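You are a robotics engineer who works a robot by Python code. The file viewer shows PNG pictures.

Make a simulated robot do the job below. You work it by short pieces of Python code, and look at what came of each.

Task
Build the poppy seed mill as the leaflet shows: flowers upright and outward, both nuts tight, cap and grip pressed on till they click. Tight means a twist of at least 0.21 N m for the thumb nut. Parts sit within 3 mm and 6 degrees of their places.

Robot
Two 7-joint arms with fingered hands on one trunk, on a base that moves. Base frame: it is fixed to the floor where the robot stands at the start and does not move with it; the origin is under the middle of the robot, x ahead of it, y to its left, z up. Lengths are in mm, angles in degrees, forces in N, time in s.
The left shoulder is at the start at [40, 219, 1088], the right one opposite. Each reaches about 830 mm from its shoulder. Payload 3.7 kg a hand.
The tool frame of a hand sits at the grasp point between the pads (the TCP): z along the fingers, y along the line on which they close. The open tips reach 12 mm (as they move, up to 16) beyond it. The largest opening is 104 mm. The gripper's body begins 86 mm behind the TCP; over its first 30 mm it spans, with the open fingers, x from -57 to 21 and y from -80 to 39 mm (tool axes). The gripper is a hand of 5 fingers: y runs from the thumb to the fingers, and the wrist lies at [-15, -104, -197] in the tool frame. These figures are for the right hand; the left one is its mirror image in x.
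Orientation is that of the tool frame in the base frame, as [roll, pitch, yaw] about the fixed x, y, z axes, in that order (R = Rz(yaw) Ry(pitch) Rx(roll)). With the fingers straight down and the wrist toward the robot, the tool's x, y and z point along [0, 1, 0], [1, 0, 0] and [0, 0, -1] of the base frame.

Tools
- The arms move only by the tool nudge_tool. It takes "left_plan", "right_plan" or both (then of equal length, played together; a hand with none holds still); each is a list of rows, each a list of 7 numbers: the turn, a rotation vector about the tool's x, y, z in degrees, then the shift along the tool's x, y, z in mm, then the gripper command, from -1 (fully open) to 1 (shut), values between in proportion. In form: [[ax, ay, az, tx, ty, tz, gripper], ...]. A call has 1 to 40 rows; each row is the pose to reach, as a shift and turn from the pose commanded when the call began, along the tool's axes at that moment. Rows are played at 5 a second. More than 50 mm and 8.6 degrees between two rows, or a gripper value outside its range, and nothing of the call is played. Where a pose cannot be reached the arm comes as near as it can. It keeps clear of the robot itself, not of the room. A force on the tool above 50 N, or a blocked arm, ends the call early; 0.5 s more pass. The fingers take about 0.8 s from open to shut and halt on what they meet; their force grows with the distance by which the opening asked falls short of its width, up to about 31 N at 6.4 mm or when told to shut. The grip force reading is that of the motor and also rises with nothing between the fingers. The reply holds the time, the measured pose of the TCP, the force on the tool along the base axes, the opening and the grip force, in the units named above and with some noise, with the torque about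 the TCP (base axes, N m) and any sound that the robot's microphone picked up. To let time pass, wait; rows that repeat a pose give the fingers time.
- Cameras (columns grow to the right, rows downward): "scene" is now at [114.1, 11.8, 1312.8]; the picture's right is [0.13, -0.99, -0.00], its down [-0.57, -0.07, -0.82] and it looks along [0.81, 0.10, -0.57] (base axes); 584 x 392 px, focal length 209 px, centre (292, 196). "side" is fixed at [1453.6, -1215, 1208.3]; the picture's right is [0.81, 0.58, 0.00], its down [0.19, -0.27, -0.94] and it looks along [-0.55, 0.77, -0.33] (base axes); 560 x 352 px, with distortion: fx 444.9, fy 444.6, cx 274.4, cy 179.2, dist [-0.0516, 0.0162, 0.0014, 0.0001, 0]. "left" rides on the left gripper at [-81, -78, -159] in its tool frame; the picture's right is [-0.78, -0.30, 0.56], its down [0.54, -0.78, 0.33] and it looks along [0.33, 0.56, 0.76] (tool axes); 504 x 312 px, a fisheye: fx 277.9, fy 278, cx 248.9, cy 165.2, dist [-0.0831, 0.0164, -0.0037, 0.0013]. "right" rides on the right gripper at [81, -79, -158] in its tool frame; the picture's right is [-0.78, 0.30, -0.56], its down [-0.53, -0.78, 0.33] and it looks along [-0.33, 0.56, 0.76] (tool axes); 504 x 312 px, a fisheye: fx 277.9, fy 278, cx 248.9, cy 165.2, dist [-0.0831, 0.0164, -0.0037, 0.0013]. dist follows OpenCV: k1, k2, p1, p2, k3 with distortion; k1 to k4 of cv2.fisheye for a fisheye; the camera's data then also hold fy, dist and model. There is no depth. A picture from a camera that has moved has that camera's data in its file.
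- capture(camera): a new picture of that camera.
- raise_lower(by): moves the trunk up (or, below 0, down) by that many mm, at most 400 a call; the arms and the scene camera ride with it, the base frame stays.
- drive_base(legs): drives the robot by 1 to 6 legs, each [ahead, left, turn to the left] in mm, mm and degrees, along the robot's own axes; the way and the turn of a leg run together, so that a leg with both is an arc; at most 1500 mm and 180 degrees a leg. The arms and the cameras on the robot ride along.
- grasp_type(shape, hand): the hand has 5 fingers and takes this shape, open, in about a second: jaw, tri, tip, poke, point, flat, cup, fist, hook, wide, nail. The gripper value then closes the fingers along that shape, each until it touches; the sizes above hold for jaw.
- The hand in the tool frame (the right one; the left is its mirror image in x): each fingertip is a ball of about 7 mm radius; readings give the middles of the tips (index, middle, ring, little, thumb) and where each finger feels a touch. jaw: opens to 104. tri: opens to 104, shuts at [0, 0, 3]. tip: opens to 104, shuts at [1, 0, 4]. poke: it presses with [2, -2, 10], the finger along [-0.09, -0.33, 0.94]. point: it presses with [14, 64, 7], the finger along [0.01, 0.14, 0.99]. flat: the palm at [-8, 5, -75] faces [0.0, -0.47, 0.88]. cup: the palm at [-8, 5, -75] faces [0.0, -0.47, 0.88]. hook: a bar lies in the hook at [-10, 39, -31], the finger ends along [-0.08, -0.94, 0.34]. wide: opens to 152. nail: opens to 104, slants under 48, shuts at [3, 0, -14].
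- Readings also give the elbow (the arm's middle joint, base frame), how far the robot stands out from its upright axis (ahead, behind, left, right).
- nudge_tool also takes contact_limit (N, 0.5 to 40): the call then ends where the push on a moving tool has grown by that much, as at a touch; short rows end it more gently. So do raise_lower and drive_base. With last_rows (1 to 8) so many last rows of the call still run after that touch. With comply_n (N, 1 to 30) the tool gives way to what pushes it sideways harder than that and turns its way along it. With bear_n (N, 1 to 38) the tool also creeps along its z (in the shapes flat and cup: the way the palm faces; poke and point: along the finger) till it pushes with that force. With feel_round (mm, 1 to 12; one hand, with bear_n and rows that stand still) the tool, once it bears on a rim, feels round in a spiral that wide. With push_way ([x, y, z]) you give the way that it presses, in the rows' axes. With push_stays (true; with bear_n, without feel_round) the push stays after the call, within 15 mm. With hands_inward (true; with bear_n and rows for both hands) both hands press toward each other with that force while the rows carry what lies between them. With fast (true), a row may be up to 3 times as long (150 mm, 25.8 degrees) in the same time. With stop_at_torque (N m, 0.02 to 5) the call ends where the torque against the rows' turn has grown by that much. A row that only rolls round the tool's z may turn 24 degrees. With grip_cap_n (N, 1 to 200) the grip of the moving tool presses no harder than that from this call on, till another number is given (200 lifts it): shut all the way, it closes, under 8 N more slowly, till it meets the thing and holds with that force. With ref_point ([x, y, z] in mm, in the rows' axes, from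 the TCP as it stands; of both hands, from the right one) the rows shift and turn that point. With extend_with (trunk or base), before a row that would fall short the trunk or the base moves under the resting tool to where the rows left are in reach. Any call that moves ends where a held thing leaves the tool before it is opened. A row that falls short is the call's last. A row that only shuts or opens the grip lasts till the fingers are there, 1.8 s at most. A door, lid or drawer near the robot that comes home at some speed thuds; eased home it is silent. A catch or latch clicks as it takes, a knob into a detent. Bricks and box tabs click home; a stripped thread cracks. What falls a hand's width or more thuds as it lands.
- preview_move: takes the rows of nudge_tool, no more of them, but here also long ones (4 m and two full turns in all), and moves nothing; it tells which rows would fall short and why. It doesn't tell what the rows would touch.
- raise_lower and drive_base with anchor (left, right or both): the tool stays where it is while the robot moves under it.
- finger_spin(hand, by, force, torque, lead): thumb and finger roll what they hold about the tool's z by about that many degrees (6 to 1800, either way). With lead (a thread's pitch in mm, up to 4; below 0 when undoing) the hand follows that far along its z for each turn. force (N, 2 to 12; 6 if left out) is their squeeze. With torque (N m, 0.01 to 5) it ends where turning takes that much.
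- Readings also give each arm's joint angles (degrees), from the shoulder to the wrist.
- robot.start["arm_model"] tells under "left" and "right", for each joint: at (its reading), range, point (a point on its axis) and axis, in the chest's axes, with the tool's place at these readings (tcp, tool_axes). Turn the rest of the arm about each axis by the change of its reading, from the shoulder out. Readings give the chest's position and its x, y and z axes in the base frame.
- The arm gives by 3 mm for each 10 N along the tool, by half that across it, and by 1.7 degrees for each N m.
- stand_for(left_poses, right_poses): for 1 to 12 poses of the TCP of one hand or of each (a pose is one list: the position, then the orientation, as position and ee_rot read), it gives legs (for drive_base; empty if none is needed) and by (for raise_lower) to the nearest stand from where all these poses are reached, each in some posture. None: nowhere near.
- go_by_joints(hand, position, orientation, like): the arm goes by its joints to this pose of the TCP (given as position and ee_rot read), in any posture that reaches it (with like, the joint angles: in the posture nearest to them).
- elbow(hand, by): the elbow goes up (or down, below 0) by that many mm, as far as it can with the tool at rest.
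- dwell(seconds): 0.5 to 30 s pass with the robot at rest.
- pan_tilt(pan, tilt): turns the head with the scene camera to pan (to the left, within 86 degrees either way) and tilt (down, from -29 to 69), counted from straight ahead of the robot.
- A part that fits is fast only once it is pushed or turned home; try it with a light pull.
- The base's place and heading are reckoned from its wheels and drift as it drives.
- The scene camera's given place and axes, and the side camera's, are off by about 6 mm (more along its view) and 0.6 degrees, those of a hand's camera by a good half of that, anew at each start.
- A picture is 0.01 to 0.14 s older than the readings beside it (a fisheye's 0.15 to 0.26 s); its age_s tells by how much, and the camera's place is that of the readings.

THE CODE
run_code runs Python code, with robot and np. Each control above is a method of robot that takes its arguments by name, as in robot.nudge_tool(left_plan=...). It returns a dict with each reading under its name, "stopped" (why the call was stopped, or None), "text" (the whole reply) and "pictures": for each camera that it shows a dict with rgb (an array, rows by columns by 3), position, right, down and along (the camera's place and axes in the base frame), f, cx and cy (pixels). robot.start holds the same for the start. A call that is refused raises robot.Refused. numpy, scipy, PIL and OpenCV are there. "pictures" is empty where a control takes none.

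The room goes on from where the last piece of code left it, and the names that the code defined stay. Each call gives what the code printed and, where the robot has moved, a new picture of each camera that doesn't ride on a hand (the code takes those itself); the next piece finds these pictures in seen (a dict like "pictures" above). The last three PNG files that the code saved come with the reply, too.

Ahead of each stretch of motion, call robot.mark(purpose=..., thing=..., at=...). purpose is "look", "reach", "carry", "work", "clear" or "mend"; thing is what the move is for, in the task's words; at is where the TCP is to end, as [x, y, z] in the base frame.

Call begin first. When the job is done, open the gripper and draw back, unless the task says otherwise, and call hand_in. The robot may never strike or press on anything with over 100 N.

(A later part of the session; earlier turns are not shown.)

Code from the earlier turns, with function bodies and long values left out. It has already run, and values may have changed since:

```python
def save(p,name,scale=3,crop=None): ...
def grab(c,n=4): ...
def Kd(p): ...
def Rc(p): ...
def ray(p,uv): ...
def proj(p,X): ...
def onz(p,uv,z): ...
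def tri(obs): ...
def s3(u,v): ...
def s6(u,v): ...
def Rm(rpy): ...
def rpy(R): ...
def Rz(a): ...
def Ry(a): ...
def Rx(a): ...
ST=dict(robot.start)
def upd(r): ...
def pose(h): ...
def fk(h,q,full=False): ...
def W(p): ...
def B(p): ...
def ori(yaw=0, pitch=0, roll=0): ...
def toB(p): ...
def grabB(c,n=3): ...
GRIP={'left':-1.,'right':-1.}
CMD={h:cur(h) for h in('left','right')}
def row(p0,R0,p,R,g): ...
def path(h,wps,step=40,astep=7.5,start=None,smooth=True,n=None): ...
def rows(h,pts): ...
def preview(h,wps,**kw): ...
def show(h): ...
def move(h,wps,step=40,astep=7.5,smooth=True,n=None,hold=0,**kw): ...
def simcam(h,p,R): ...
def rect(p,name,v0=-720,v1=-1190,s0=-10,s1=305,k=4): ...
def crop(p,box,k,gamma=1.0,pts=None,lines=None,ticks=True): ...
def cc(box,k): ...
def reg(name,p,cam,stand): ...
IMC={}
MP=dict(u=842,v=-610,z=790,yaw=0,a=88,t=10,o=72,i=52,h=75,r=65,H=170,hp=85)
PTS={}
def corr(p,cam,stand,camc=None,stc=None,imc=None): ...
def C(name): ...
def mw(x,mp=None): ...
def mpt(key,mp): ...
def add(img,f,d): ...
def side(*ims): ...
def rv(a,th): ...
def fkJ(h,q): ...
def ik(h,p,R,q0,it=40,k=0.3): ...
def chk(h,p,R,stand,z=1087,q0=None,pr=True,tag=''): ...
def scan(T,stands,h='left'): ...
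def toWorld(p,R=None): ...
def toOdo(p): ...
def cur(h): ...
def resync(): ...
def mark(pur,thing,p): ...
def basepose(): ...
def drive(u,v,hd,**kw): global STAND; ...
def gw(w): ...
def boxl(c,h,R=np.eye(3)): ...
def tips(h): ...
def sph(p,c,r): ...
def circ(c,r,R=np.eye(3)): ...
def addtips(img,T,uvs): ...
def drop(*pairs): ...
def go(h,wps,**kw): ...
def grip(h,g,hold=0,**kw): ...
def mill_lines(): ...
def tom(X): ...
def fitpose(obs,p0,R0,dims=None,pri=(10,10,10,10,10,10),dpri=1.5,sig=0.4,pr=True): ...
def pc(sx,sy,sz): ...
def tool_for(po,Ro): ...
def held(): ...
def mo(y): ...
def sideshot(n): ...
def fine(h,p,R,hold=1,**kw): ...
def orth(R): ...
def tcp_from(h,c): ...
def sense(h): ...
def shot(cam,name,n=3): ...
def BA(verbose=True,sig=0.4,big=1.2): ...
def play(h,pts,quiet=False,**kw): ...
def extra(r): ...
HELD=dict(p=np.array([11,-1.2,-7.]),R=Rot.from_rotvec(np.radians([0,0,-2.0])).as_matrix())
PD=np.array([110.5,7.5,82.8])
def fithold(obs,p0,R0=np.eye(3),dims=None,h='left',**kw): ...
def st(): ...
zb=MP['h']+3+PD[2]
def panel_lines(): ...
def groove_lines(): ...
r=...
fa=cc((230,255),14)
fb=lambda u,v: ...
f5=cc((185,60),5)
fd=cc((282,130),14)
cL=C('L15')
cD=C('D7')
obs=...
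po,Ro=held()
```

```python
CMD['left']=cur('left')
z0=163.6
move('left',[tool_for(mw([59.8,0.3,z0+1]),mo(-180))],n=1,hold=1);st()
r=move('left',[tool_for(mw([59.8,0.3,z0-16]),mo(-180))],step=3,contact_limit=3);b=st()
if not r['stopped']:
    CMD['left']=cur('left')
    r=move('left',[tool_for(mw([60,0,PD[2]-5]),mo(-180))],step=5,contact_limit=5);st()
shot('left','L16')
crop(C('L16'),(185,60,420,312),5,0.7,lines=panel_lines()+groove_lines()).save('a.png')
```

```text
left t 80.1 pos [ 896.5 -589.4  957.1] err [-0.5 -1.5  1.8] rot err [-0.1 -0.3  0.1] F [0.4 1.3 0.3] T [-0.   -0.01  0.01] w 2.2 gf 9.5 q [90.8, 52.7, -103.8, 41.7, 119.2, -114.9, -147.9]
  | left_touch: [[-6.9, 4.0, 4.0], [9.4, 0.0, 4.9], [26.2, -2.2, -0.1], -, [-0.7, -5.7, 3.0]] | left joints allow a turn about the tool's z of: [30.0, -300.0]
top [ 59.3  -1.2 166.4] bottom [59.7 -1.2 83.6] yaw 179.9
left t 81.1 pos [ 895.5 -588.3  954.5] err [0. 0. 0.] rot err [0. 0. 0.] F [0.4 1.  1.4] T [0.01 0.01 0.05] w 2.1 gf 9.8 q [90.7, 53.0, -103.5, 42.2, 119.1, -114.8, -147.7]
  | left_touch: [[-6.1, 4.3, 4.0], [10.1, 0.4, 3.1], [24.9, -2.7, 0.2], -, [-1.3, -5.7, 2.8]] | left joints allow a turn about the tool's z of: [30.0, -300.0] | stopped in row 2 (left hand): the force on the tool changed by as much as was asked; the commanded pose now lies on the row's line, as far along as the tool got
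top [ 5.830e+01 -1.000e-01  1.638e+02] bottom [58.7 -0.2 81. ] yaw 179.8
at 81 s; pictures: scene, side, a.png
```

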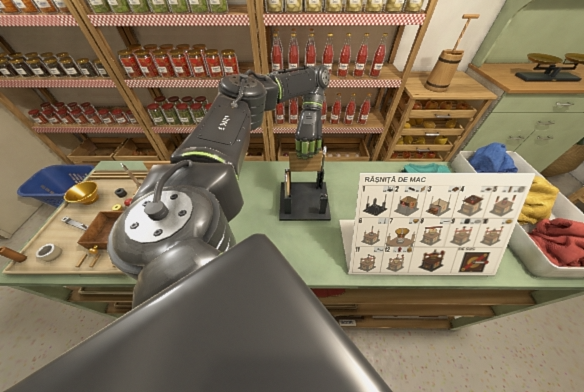

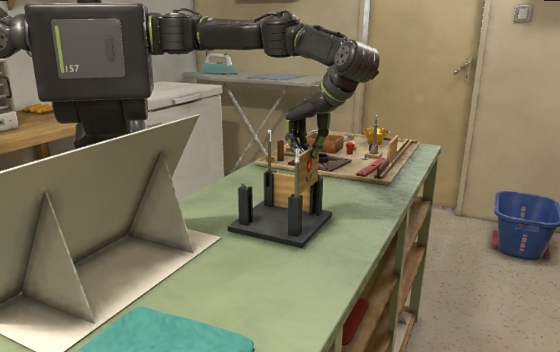

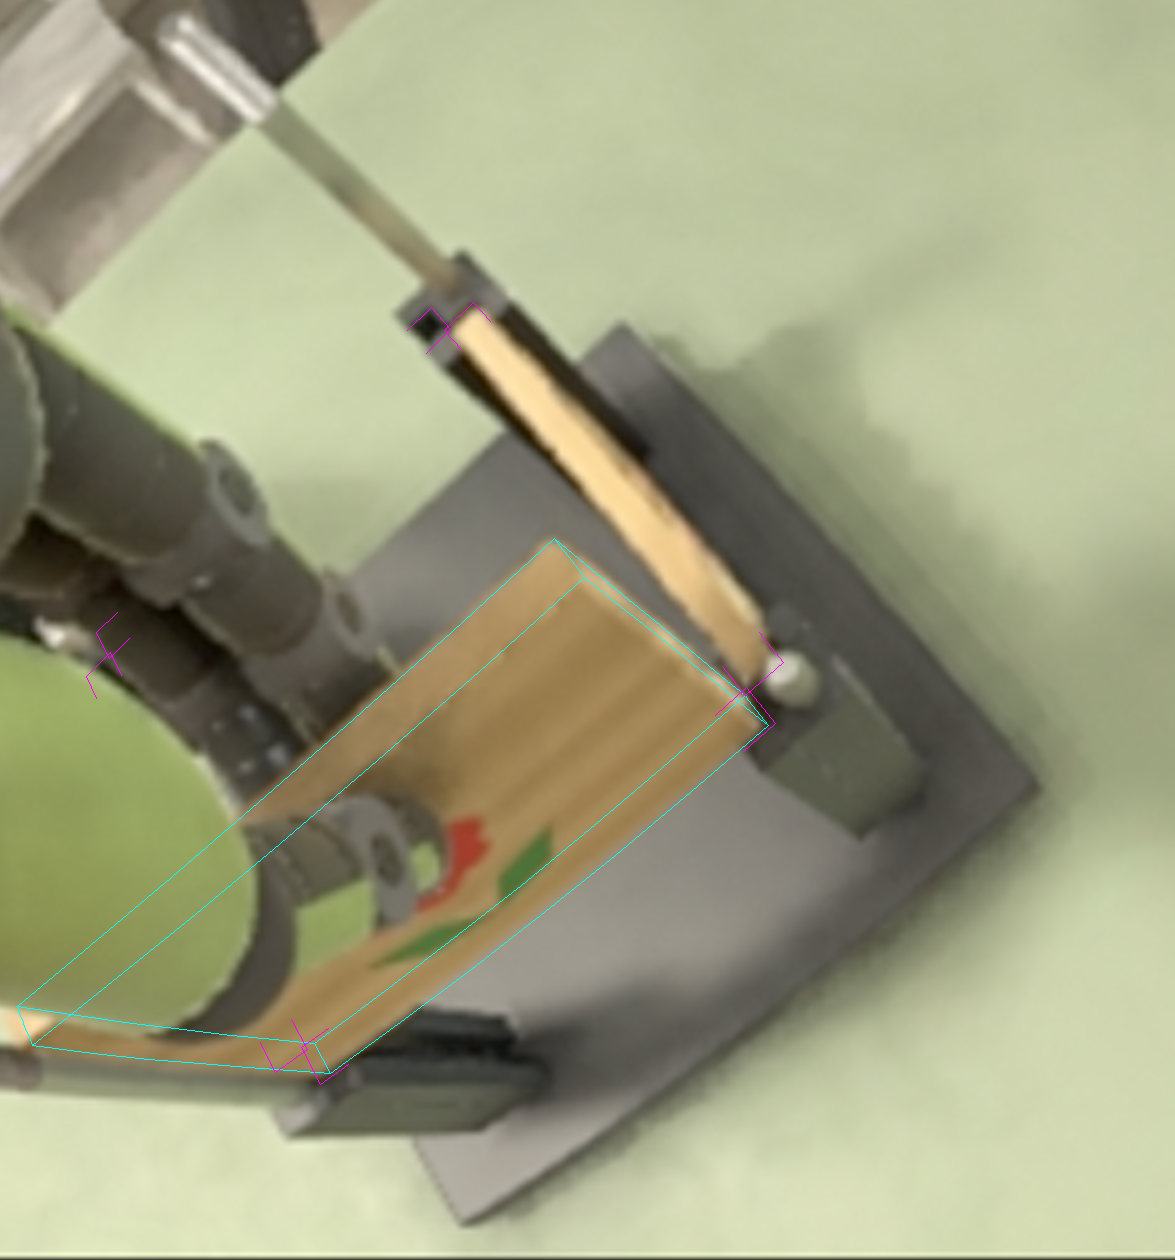

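```python
cL=C('L16');cD=sideshot('D8')
side(crop(cL,(180,250,290,295),10,0.55),crop(cL,(310,170,370,232),14,0.55)).save('a.png')
crop(cD,(282,130,330,210),14,.6,lines=panel_lines()).save('b.png')
print(B(ST['left_wrist_force']),B(ST['left_wrist_torque']))
```

```text
[0.36230473 0.95327608 1.4       ] [0.01151333 0.00821238 0.05      ]
at 81 s; pictures: a.png, b.png
```

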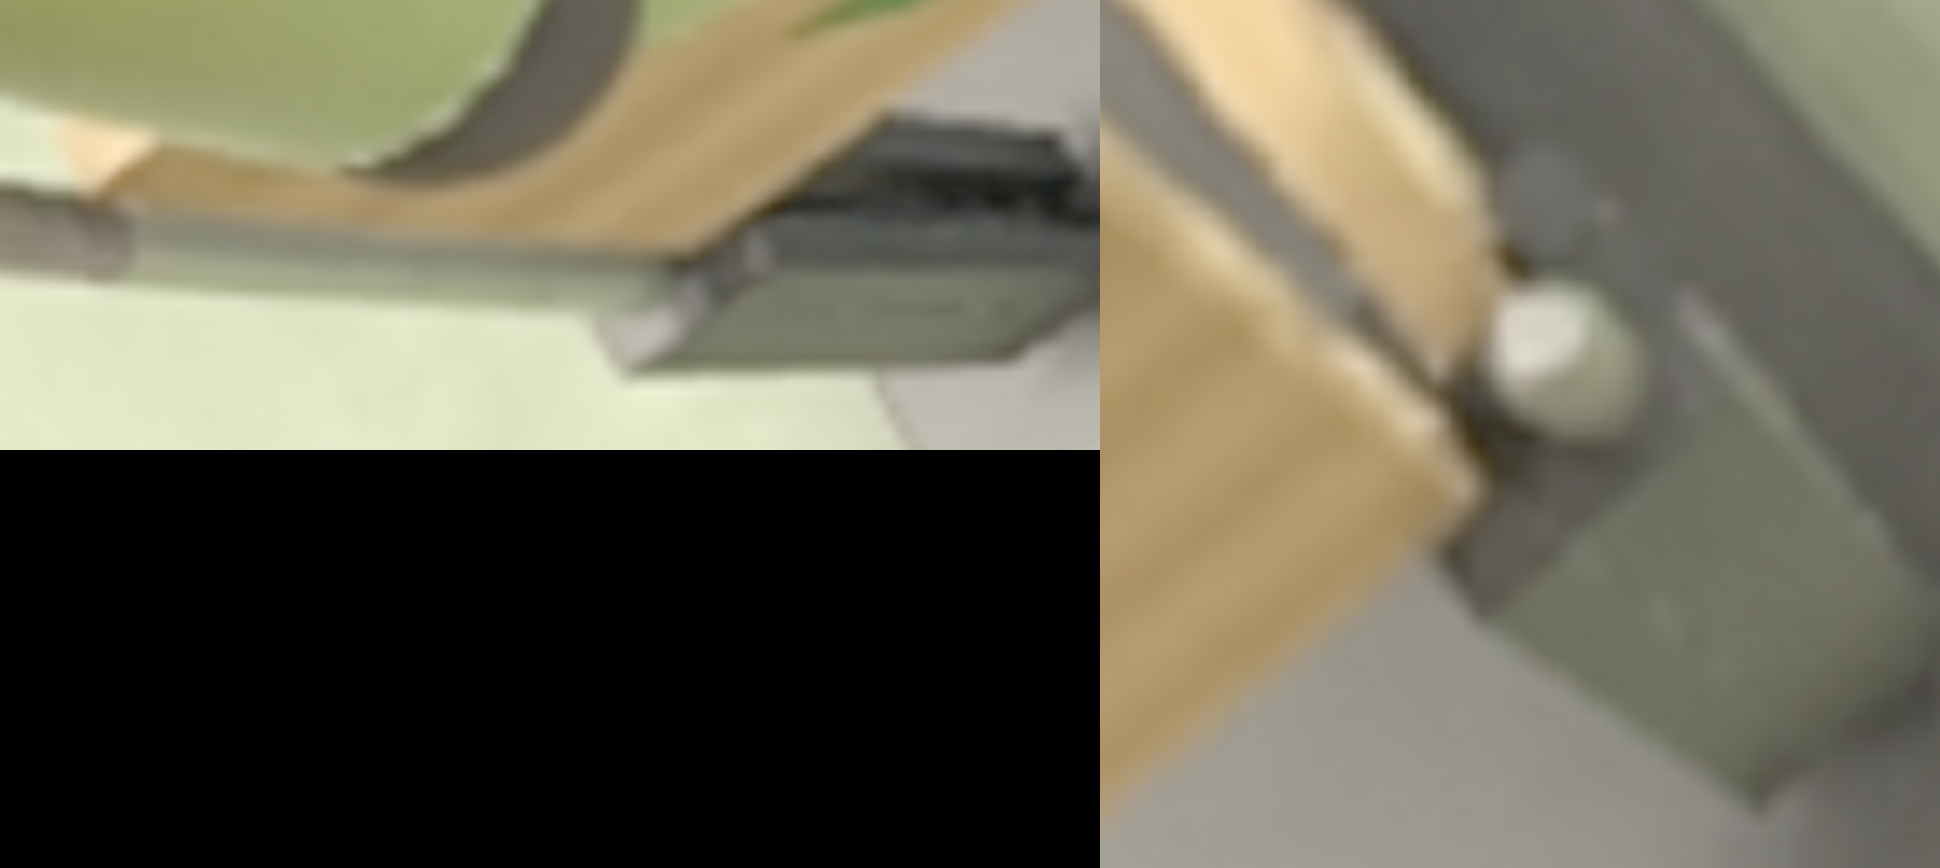

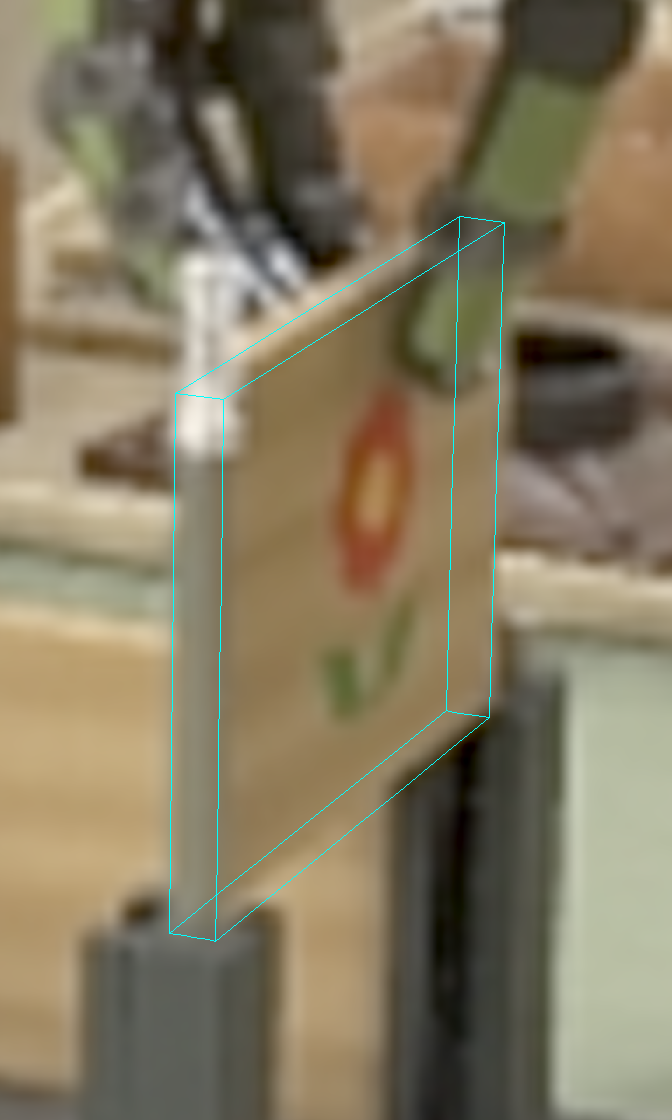

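```python
fa=cc((180,250),10);fb=lambda u,v:(310+(u-1100)/14,170+v/14)
zt=MP['z']+MP['h']
print('corners',tom(onz(cL,[fa(680,258),fb(1482,490)],zt)).round(1))
print('posts',tom(onz(cL,[fa(622,378),fa(785,277),fa(757,216),fb(1480,617),fb(1432,545)],zt)).round(1))
print('tops',tom(onz(cL,[fa(95,195)],zt+82.8)).round(1))
```

```text
corners [[ 62.9 -57.2  84.8]
 [ 63.   54.5  84.8]]
posts [[ 70.2 -69.8  84.8]
 [ 71.2 -47.7  84.8]
 [ 64.1 -47.2  84.8]
 [ 69.5  49.4  84.8]
 [ 63.6  49.8  84.8]]
tops [ 63.3 -54.3 167.6]
at 81 s; pictures: none, as the robot has not moved
```

```python
p,R=cur('left')
po=mw([59.4,1.0,84.3+82.8]);Ro=Rz(MP['yaw'])@Rx(-1.7)@ori(-180)
HELD.update(p=R.T@(po-p),R=R.T@Ro);st()
CMD['left']=cur('left')
move('left',[tool_for(mw([59.7,0.3,168.5]),mo(-180))],n=1,hold=1);b=st()
r=move('left',[tool_for(mw([59.7,0.3-b[1],150]),mo(-180))],step=3,contact_limit=3);b=st()
if not r['stopped']:
    CMD['left']=cur('left')
    r=move('left',[tool_for(mw([60,0,PD[2]-5]),mo(-180))],step=5,contact_limit=5);st()
shot('left','L16')
crop(C('L16'),(185,60,420,312),5,0.7,lines=panel_lines()+groove_lines()).save('a.png')
```

```text
top [ 59.4   1.  167.1] bottom [59.4 -1.5 84.3] yaw 179.8
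left t 82.0 pos [ 896.3 -589.   955.8] err [ 0.5 -0.1 -0.4] rot err [-0.2  0.   0. ] F [ 0.   0.9 -0.4] T [ 0.    0.02 -0.04] w 2.1 gf 10.0 q [90.6, 51.5, -105.1, 40.5, 119.4, -115.1, -148.0]
  | left_touch: [[-6.2, 3.2, 4.3], [10.2, -0.1, 2.8], [25.9, -2.3, 0.2], -, [-0.1, -6.1, 3.5]] | left joints allow a turn about the tool's z of: [30.0, -300.0]
top [ 60.2   0.2 168.1] bottom [60.2 -0.2 85.3] yaw 179.8
left t 83.0 pos [ 896.5 -588.9  955.9] err [0. 0. 0.] rot err [0. 0. 0.] F [0.1 0.9 0.9] T [ 0.01 -0.02  0.03] w 2.1 gf 9.9 q [90.5, 51.6, -104.9, 40.5, 119.2, -115.2, -147.9]
  | left_touch: [[-5.9, 4.7, 4.3], [10.2, 1.0, 3.9], [25.9, -1.5, -0.2], -, [0.2, -6.5, 3.1]] | left joints allow a turn about the tool's z of: [30.0, -300.0] | stopped in row 2 (left hand): the force on the tool changed by as much as was asked; the commanded pose now lies on the row's line, as far along as the tool got
top [ 60.4   0.2 168.2] bottom [60.4 -0.1 85.4] yaw 179.8
at 83 s; pictures: scene, side, a.png
```

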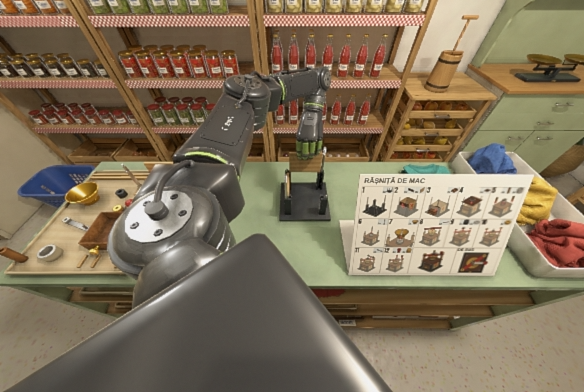

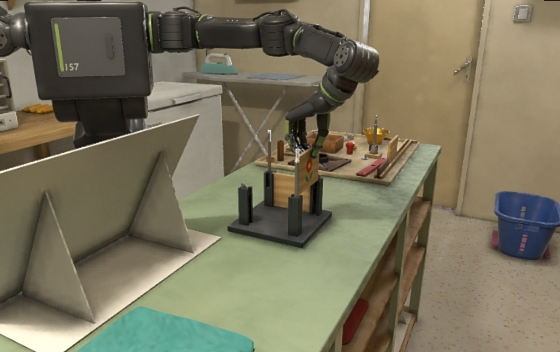

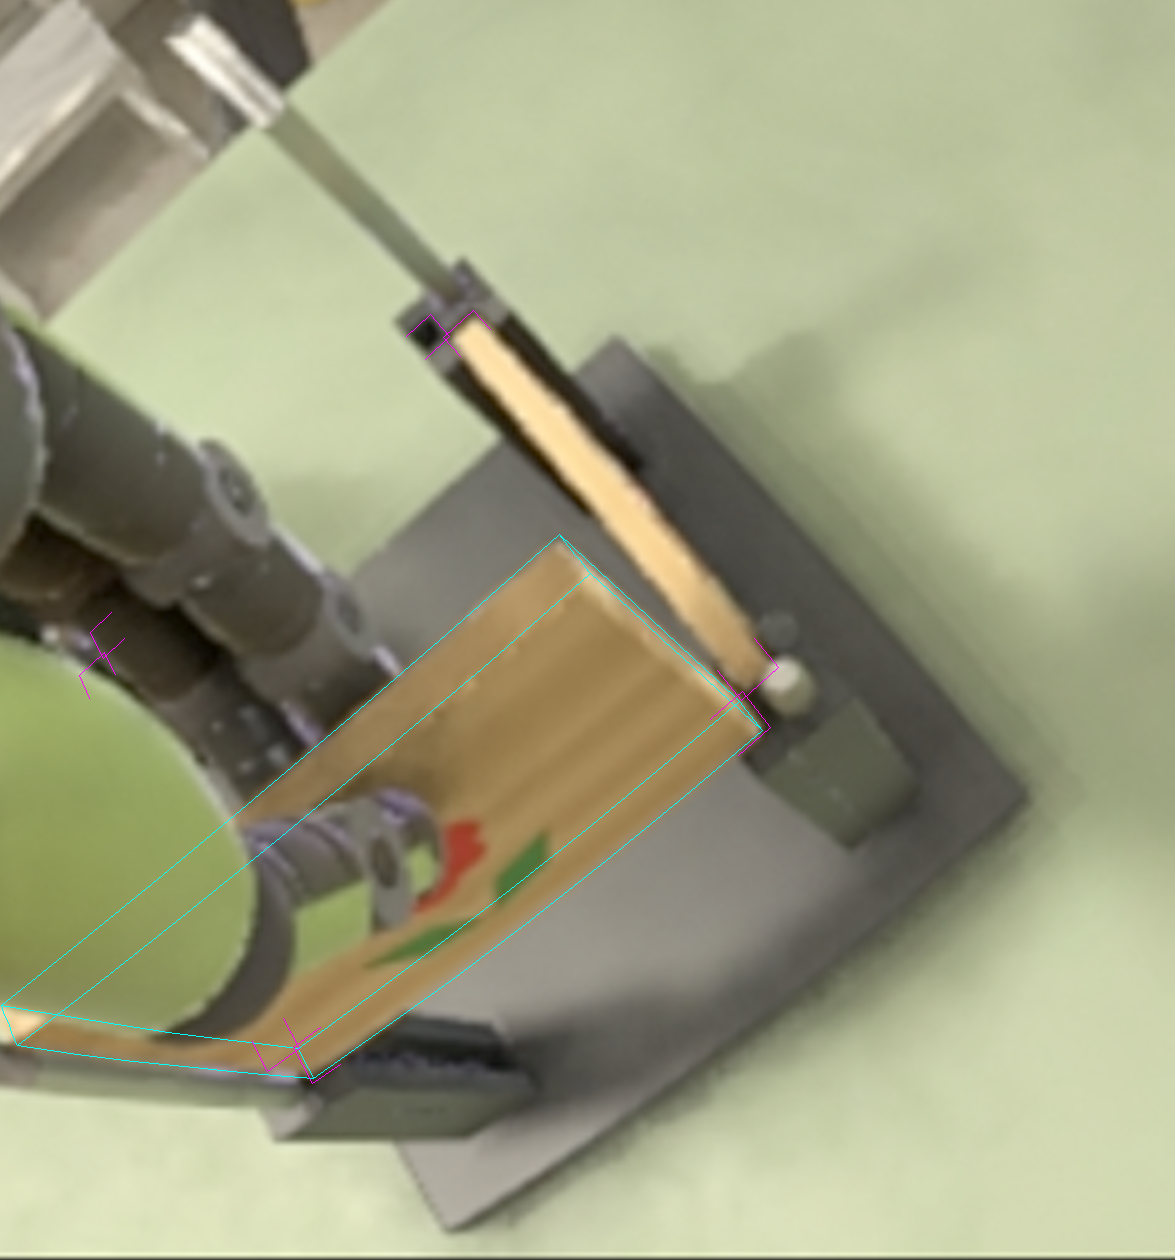

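```python
mark('mend','flower panel',cur('left')[0]+[0,0,7])
p,R=CMD['left'];move('left',[(p+[0,0.5,7],R)],n=1,hold=3);st()
cL=shot('left','L17');cD=sideshot('D9')
crop(cL,(180,160,365,300),10,0.6).save('a.png')
crop(cD,(282,125,330,210),14,.6,lines=panel_lines()).save('b.png')
```

```text
left t 83.8 pos [ 897.6 -588.8  962.8] err [ 1.1 -0.3 -0. ] rot err [-0.   0.2  0.1] F [-0.  -0.3 -1. ] T [-0.03 -0.02 -0.03] w 2.0 gf 9.7 q [92.9, 51.5, -108.7, 40.6, 121.6, -115.0, -148.3]
  | left_mean force: [0.01, 0.11, -0.56] | left_touch: [[-5.9, 3.5, 4.1], [10.2, 0.2, 4.1], [26.2, -2.4, 0.0], -, [-0.1, -5.7, 3.7]] | left joints allow a turn about the tool's z of: [30.0, -300.0]
top [ 61.6   0.4 175.1] bottom [61.4  0.1 92.3] yaw 180.0
at 84 s; pictures: scene, side, a.png, b.png
```

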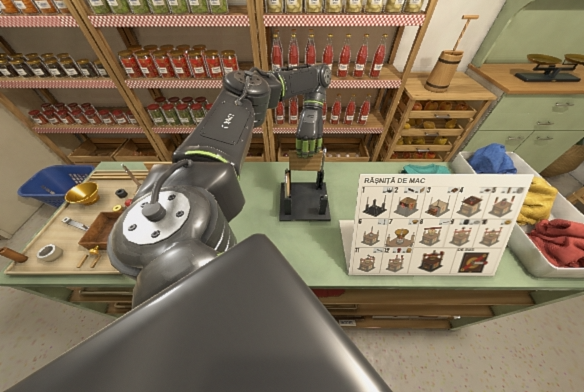

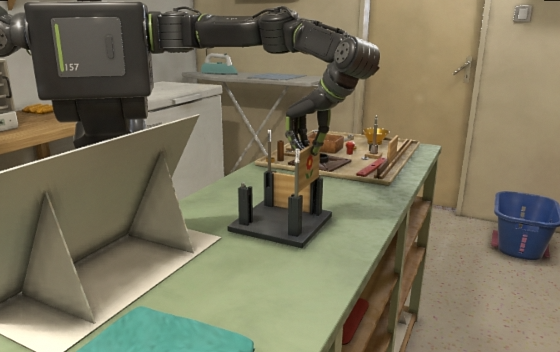

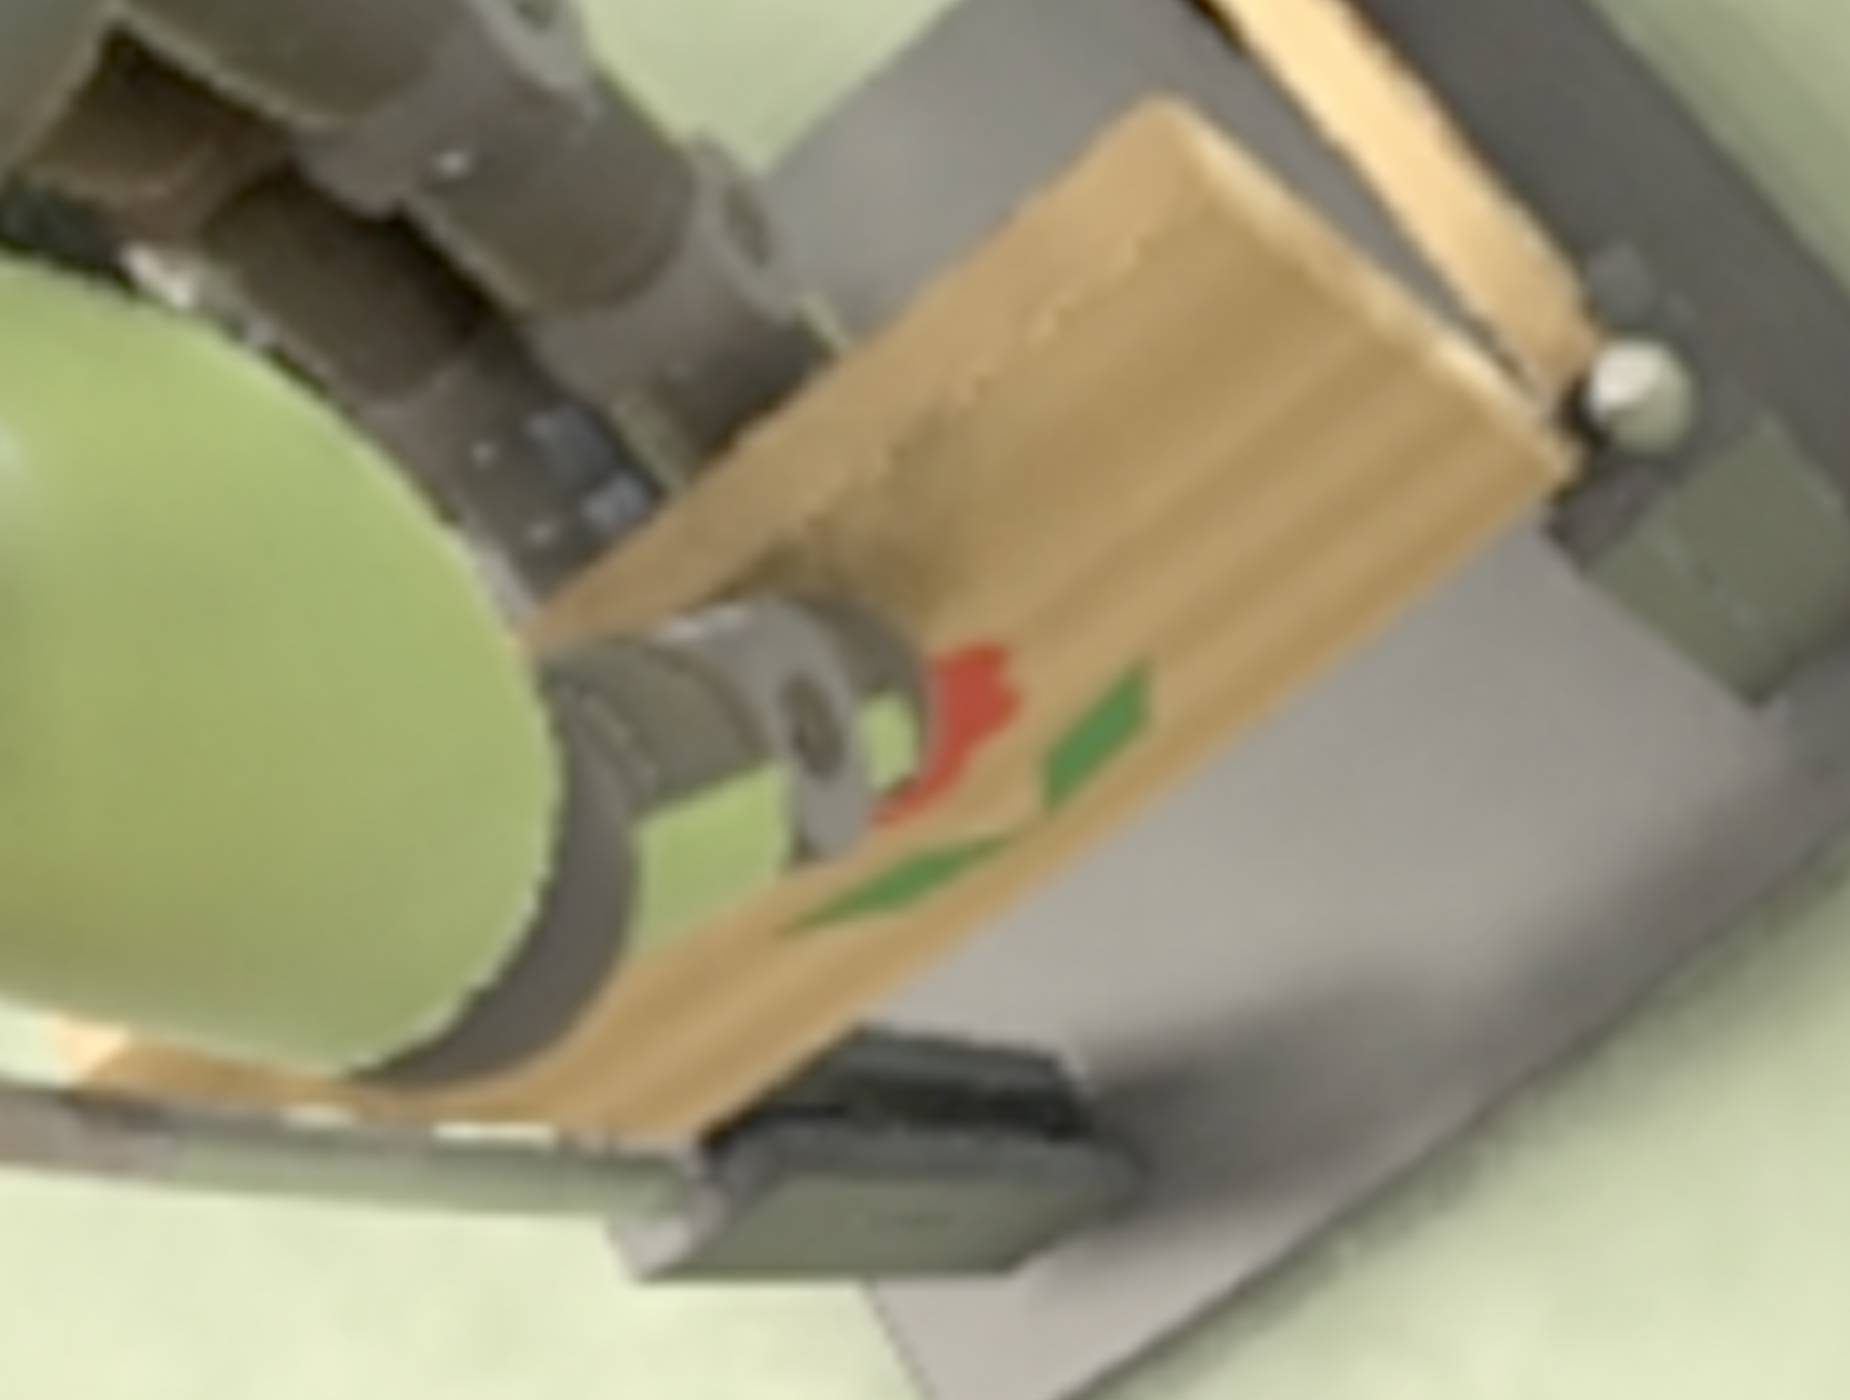

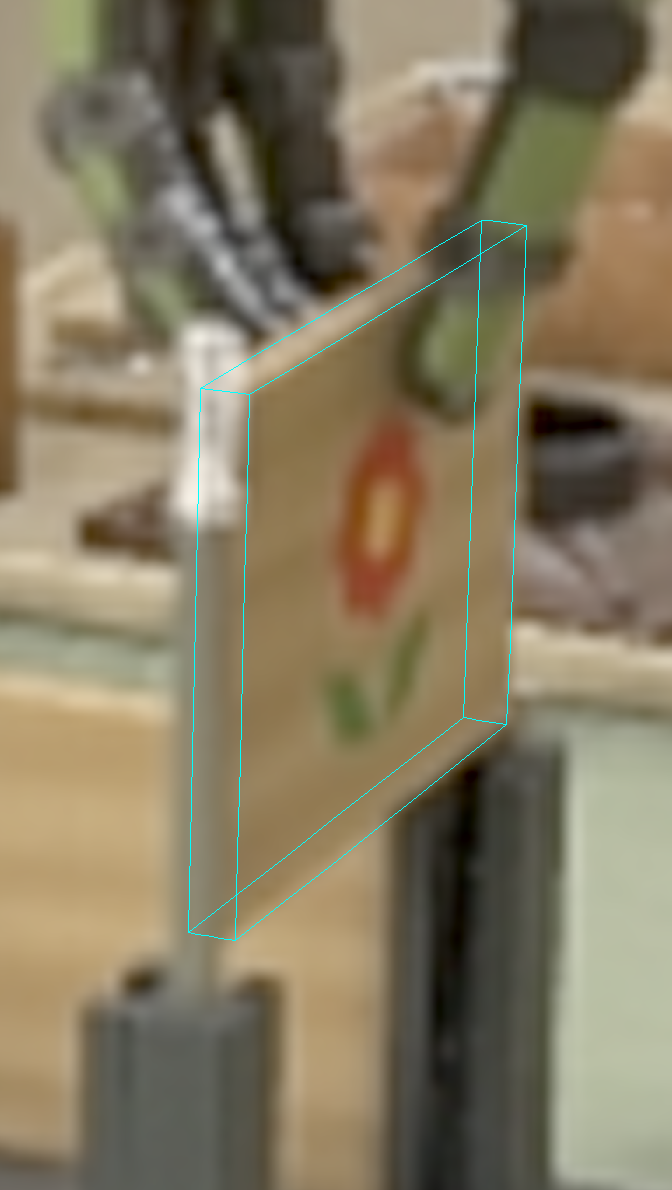

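```python
f=cc((180,160),10);fd=cc((282,125),14)
drop(('L15','o,-i,0'),('L15','o,o,h'))
add('L17',f,{'o,-o,h':(635,1282),'o,-i,h':(805,1178),'o,i,h':(1585,578),'o,i,0':(1757,708),'r,r,hp':(1620,378),'i,o,h':(1625,243),'o,-o,0':(1015,1272)})
BA();cL=C('L17');IMC['D9']=IMC['D'];cD=C('D9')
obs=[(cL,pc(-1,1,0),f(1165,90)),(cL,pc(-1,-1,0),f(1205,160)),(cL,pc(-1,-1,1),f(1582,462)),(cL,pc(1,-1,1),f(680,1140)),(cL,pc(1,-1,0),f(75,1078)),(cD,[0,-3.75,32],fd(381,518)),(cD,pc(-1,-1,1),fd(506,726))]
d=fithold(obs,HELD['p'],HELD['R'],dims=PD,pri=(1.5,2,3,2,1.5,.7),dpri=0.4);st()
po,Ro=held();print([tom(po+Ro@np.array(pc(a,b,1)(d))).round(1) for a in(-1,1) for b in(-1,1)])
print(tom(onz(cL,[f(635,1282),f(805,1178),f(775,1115),f(1585,578),f(1542,525)],MP['z']+MP['h'])).round(1))
```

```text
tips L3 [0.2 0. ] tips L4 [0.4 0.2] tips L9b [-0.5 -0.1] 
rms {'D': 0.29, 'L0': 0.29, 'L1': 0.37, 'L10': 0.45, 'L12': 0.54, 'L15': 0.4, 'L17': 0.5, 'L2': 0.37, 'L3': 0.34, 'L4': 0.18, 'L6': 0.5, 'L8': 0.37, 'L9b': 0.15, 'R0': 0.2, 'R1': 0.36, 'R4': 0.43, 'S0': 0.28, 'S1': 0.34}
MP {'u': 837.1, 'v': -599.8, 'z': 794.5, 'yaw': -0.2, 'a': 89.0, 't': 12.3, 'o': 70.6, 'i': 48.9, 'h': 84.8, 'r': 62.9, 'H': 186.4, 'hp': 95.4}
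cam {'left': [-0.16, -0.28, 0.1, -0.15, -0.09, 2.12]} st [-4.17  2.25 -0.63]
fit [ 0.2 -1.2  1.4  1.4  0.9  0.3] dims [110.6   6.8  83. ] sd [0.3 0.2 0.2 0.2 0.3 0.4 0.3 0.3 0.4] res [-0.6 -0.1  0.7  0.1 -0.3  0.1  0.   0.1  0.2 -0.1 -0.1 -0.3  0.2 -0.3]
held [11.8 -2.4 -6.9] [ 1.5  1.  -9.6]
top [ 60.5  -1.4 174.8] bottom [60.6 -0.1 92. ] yaw 178.5
[array([65.3, 55.1, 92.7]), array([58.5, 55.3, 92.7]), array([ 62.7, -55.4,  90.9]), array([ 55.9, -55.3,  90.9])]
[[ 70.7 -71.2  84.8]
 [ 71.6 -48.1  84.8]
 [ 64.  -47.7  84.8]
 [ 71.4  48.6  84.8]
 [ 64.5  48.4  84.8]]
at 84 s; pictures: none, as the robot has not moved
```

```python
mark('carry','flower panel',mw([60,11,77]))
CMD['left']=cur('left')
move('left',[tool_for(mw([59.9,0.2,171]),mo(-180))],n=2,hold=1);b=st()
e=np.array([59.9-b[0],0.2-b[1],0])*0.7
r=move('left',[tool_for(mw(np.array([59.9,0.2,169])+e),mo(-180)),tool_for(mw(np.array([59.9,0.2,150])+e),mo(-180))],step=2.5,contact_limit=3,smooth=False);b=st()
if not r['stopped']:
    CMD['left']=cur('left')
    r=move('left',[tool_for(mw([60,0,PD[2]-5]),mo(-180))],step=5,contact_limit=5);st()
shot('left','L18')
crop(C('L18'),(175,60,420,312),5,0.7,lines=panel_lines()+groove_lines()).save('a.png')
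```

```text
left t 84.5 pos [ 896.8 -587.3  958.6] err [ 0.4  0.4 -0.3] rot err [ 0.2 -0.  -0. ] F [ 0.2  0.1 -0.5] T [-0.02 -0.01 -0.01] w 2.0 gf 10.4 q [92.4, 52.4, -108.1, 41.4, 122.3, -114.0, -147.3]
  | left_touch: [[-5.6, 3.3, 4.2], [10.3, 0.9, 4.0], [25.4, -1.2, 0.3], -, [-0.6, -5.9, 3.7]] | left joints allow a turn about the tool's z of: [30.0, -300.0]
top [ 60.3   0.5 170.7] bottom [60.3  0.8 87.9] yaw 179.8
left t 86.6 pos [ 897.1 -588.6  937.6] err [ 0.9 -0.5 -0.3] rot err [ 0.2 -0.1 -0. ] F [ 0.1  1.1 -0.6] T [0.06 0.02 0.  ] w 2.0 gf 10.0 q [89.5, 51.8, -107.5, 40.3, 122.1, -112.2, -148.5]
  | left_touch: [[-5.9, 2.6, 3.3], [10.0, 0.8, 4.2], [26.0, -1.9, -0.1], -, [-0.3, -6.1, 3.5]] | left joints allow a turn about the tool's z of: [30.0, -300.0]
top [ 60.5  -0.7 149.7] bottom [60.6 -0.5 66.9] yaw 179.8
left t 90.3 pos [ 895.5 -588.6  871.2] err [0. 0. 0.] rot err [0. 0. 0.] F [ 0.7 -0.2  0.5] T [ 0.    0.   -0.03] w 1.7 gf 9.7 q [79.8, 47.6, -105.0, 32.3, 121.2, -107.5, -154.3]
  | left_touch: [[-6.5, 3.0, 4.1], [9.7, 0.9, 3.7], [25.7, -2.5, 0.1], -, [1.7, -5.6, 3.0]] | left joints allow a turn about the tool's z of: [20.0, -120.0] | stopped in row 15 (left hand): the force on the tool changed by as much as was asked; the commanded pose now lies on the row's line, as far along as the tool got
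top [58.9 -0.7 83.2] bottom [58.9 -0.6  0.4] yaw 179.7
at 90 s; pictures: scene, side, a.png
```

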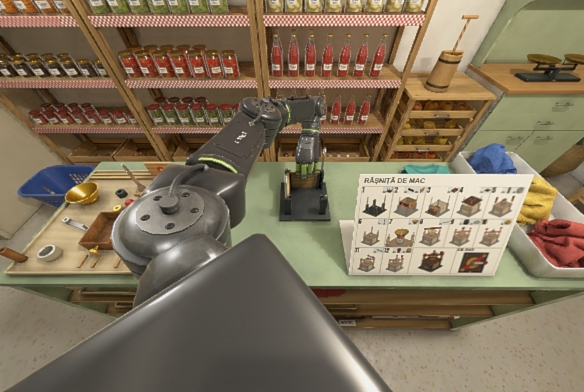

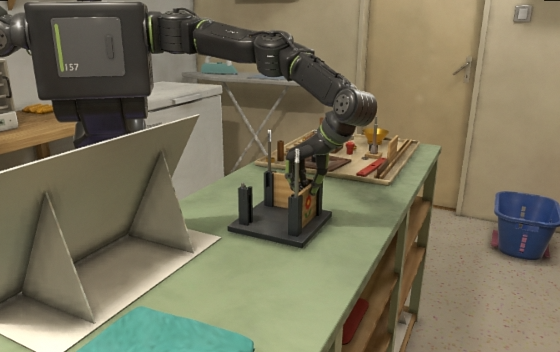

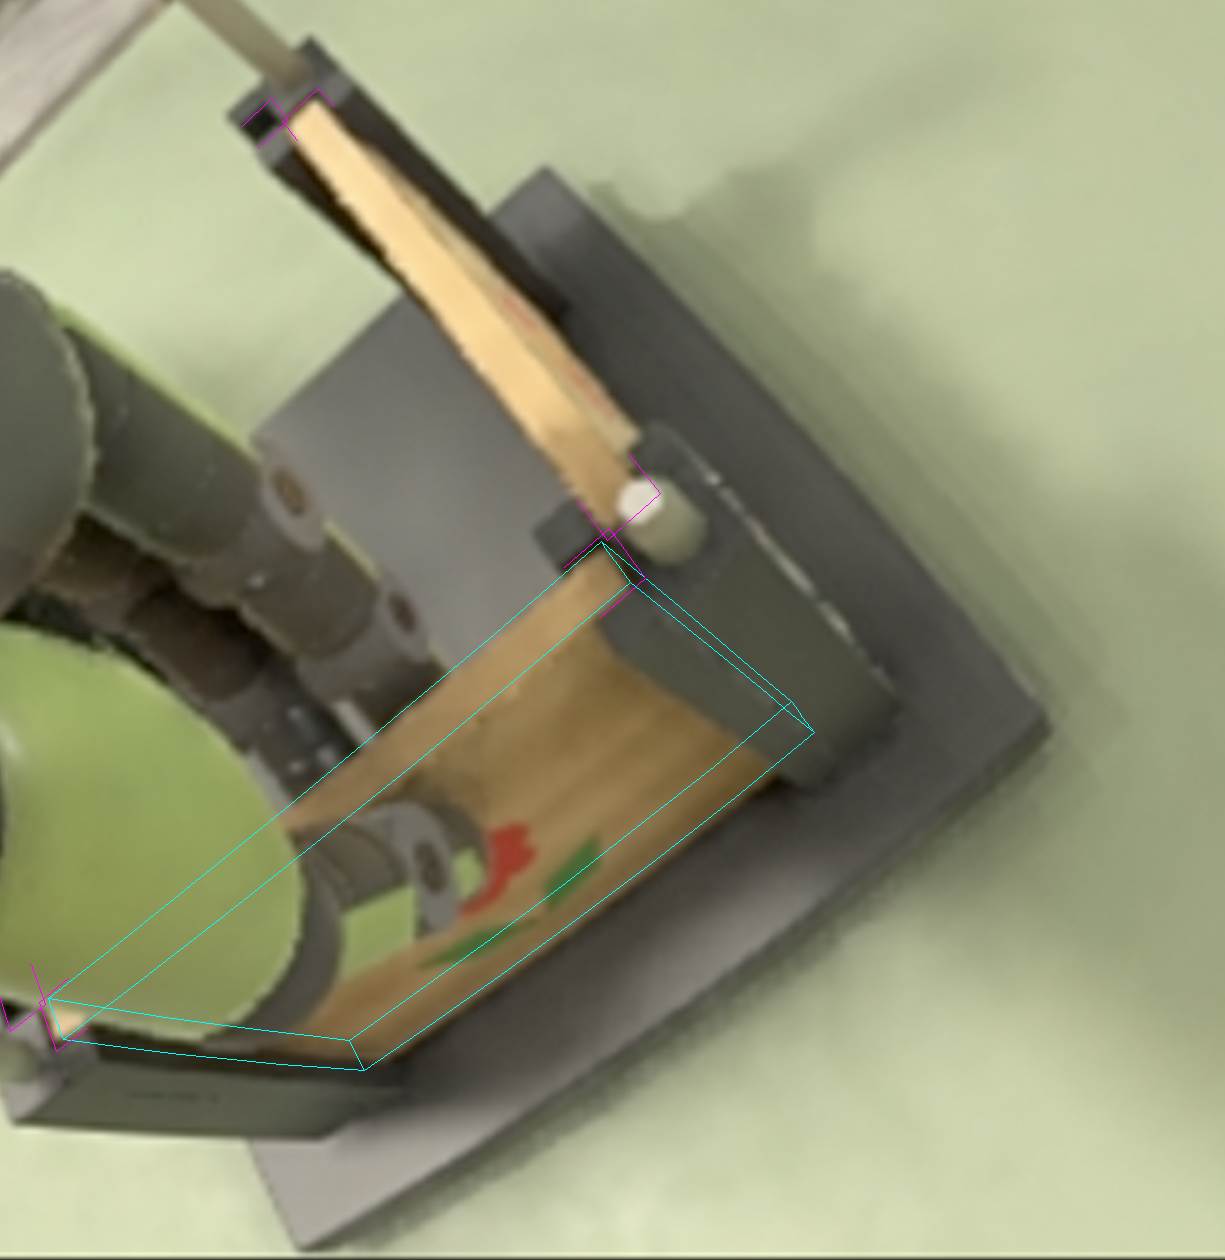

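```python
p,R=cur('left');CMD['left']=(p,R)
mark('clear','flower panel',p+[0,0,60])
grip('left',gw(26))
move('left',[(p+[1,2,50],R),(p+[3,60,110],ori(-180))],step=30)
mark('reach','flower panel',[966,-42,862])
wp=[([905,-380,1010],ori(-110)),([950,-120,980],ori(-10))]
r=preview('left',wp+[([966,-42,893],ori(0)),([966,-42,861],ori(0))],step=45)
if 'every row' in r['text']:
    move('left',wp,step=45)
    r=upd(robot.grasp_type(shape='tri',hand='left'));GRIP['left']=-1;print(ST['left_fingertips'])
    move('left',[([966,-42,895],ori(0),gw(30))],step=30,hold=3);print(ST['left_fingertips'])
    shot('left','L19')
    crop(C('L19'),(170,60,504,312),5,pts=tips('left')+[PTS[k] for k in ['fl3','p3TR','brR','brM','railTL','railTR','trBR','dkBL','dkBR']]).save('left.png')
```

```text
left t 91.5 pos [ 894.8 -587.2  871.3] err [-0.7  1.4  0.1] rot err [-0. -0.  0.] F [-0.3  0.8 -0.1] T [ 0.01 -0.01 -0.01] w 24.3 gf 0.2 q [79.8, 47.6, -105.0, 32.4, 121.2, -107.5, -154.4]
  | left_mean force: [-0.32, 0.23, 0.2] | left joints allow a turn about the tool's z of: [20.0, -120.0]
left t 93.0 pos [ 898.4 -524.7  981.2] err [-0.   3.8  0.1] rot err [-0.1  0.2  0. ] F [-0.5  0.5 -0.3] T [-0.01  0.03  0.01] w 24.2 gf 0.1 q [93.6, 66.4, -101.5, 52.3, 120.0, -113.3, -138.5]
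  | left joints allow a turn about the tool's z of: [40.0, -290.0]
27 rows: every row is in reach
left fingertips at the last pose, as now bent (base frame): [[979.0, 121.0, 855.0], [976.0, 139.0, 855.0], [973.0, 155.0, 859.0], [973.0, 169.0, 871.0], [937.0, 120.0, 856.0]]
left t 98.5 pos [ 948.8 -119.3  977.3] err [-1.2  0.7 -2.7] rot err [-0.5  0.1  0. ] F [0.5 1.2 0.6] T [ 0.02 -0.    0.02] w 24.2 gf 0.1 q [94.3, 124.6, -93.7, 65.6, 100.6, -53.9, -21.0]
  | left joints allow a turn about the tool's z of: [40.0, -140.0]
[[-7.8, 57.5, 2.8], [8.8, 57.8, 4.4], [25.5, -7.9, -51.5], [35.6, -9.1, -58.0], [0.1, -59.0, 1.9]]
left t 101.3 pos [968.7 -40.1 891.2] err [ 2.7  1.9 -3.8] rot err [-0.3  0.  -0.1] F [-0.4 -0.3  0. ] T [0.   0.   0.02] w 28.8 gf 0.0 q [114.7, 115.6, -113.8, 34.3, 106.2, -48.8, -36.1]
  | left_mean force: [-0.29, 0.29, -0.02] | left joints allow a turn about the tool's z of: [0.0, -90.0]
[[-9.4, 20.8, 3.5], [9.5, 21.7, 4.1], [24.9, -6.7, -55.0], [37.9, -8.6, -61.5], [0.0, -23.3, 3.3]]
at 101 s; pictures: scene, side, left.png
```

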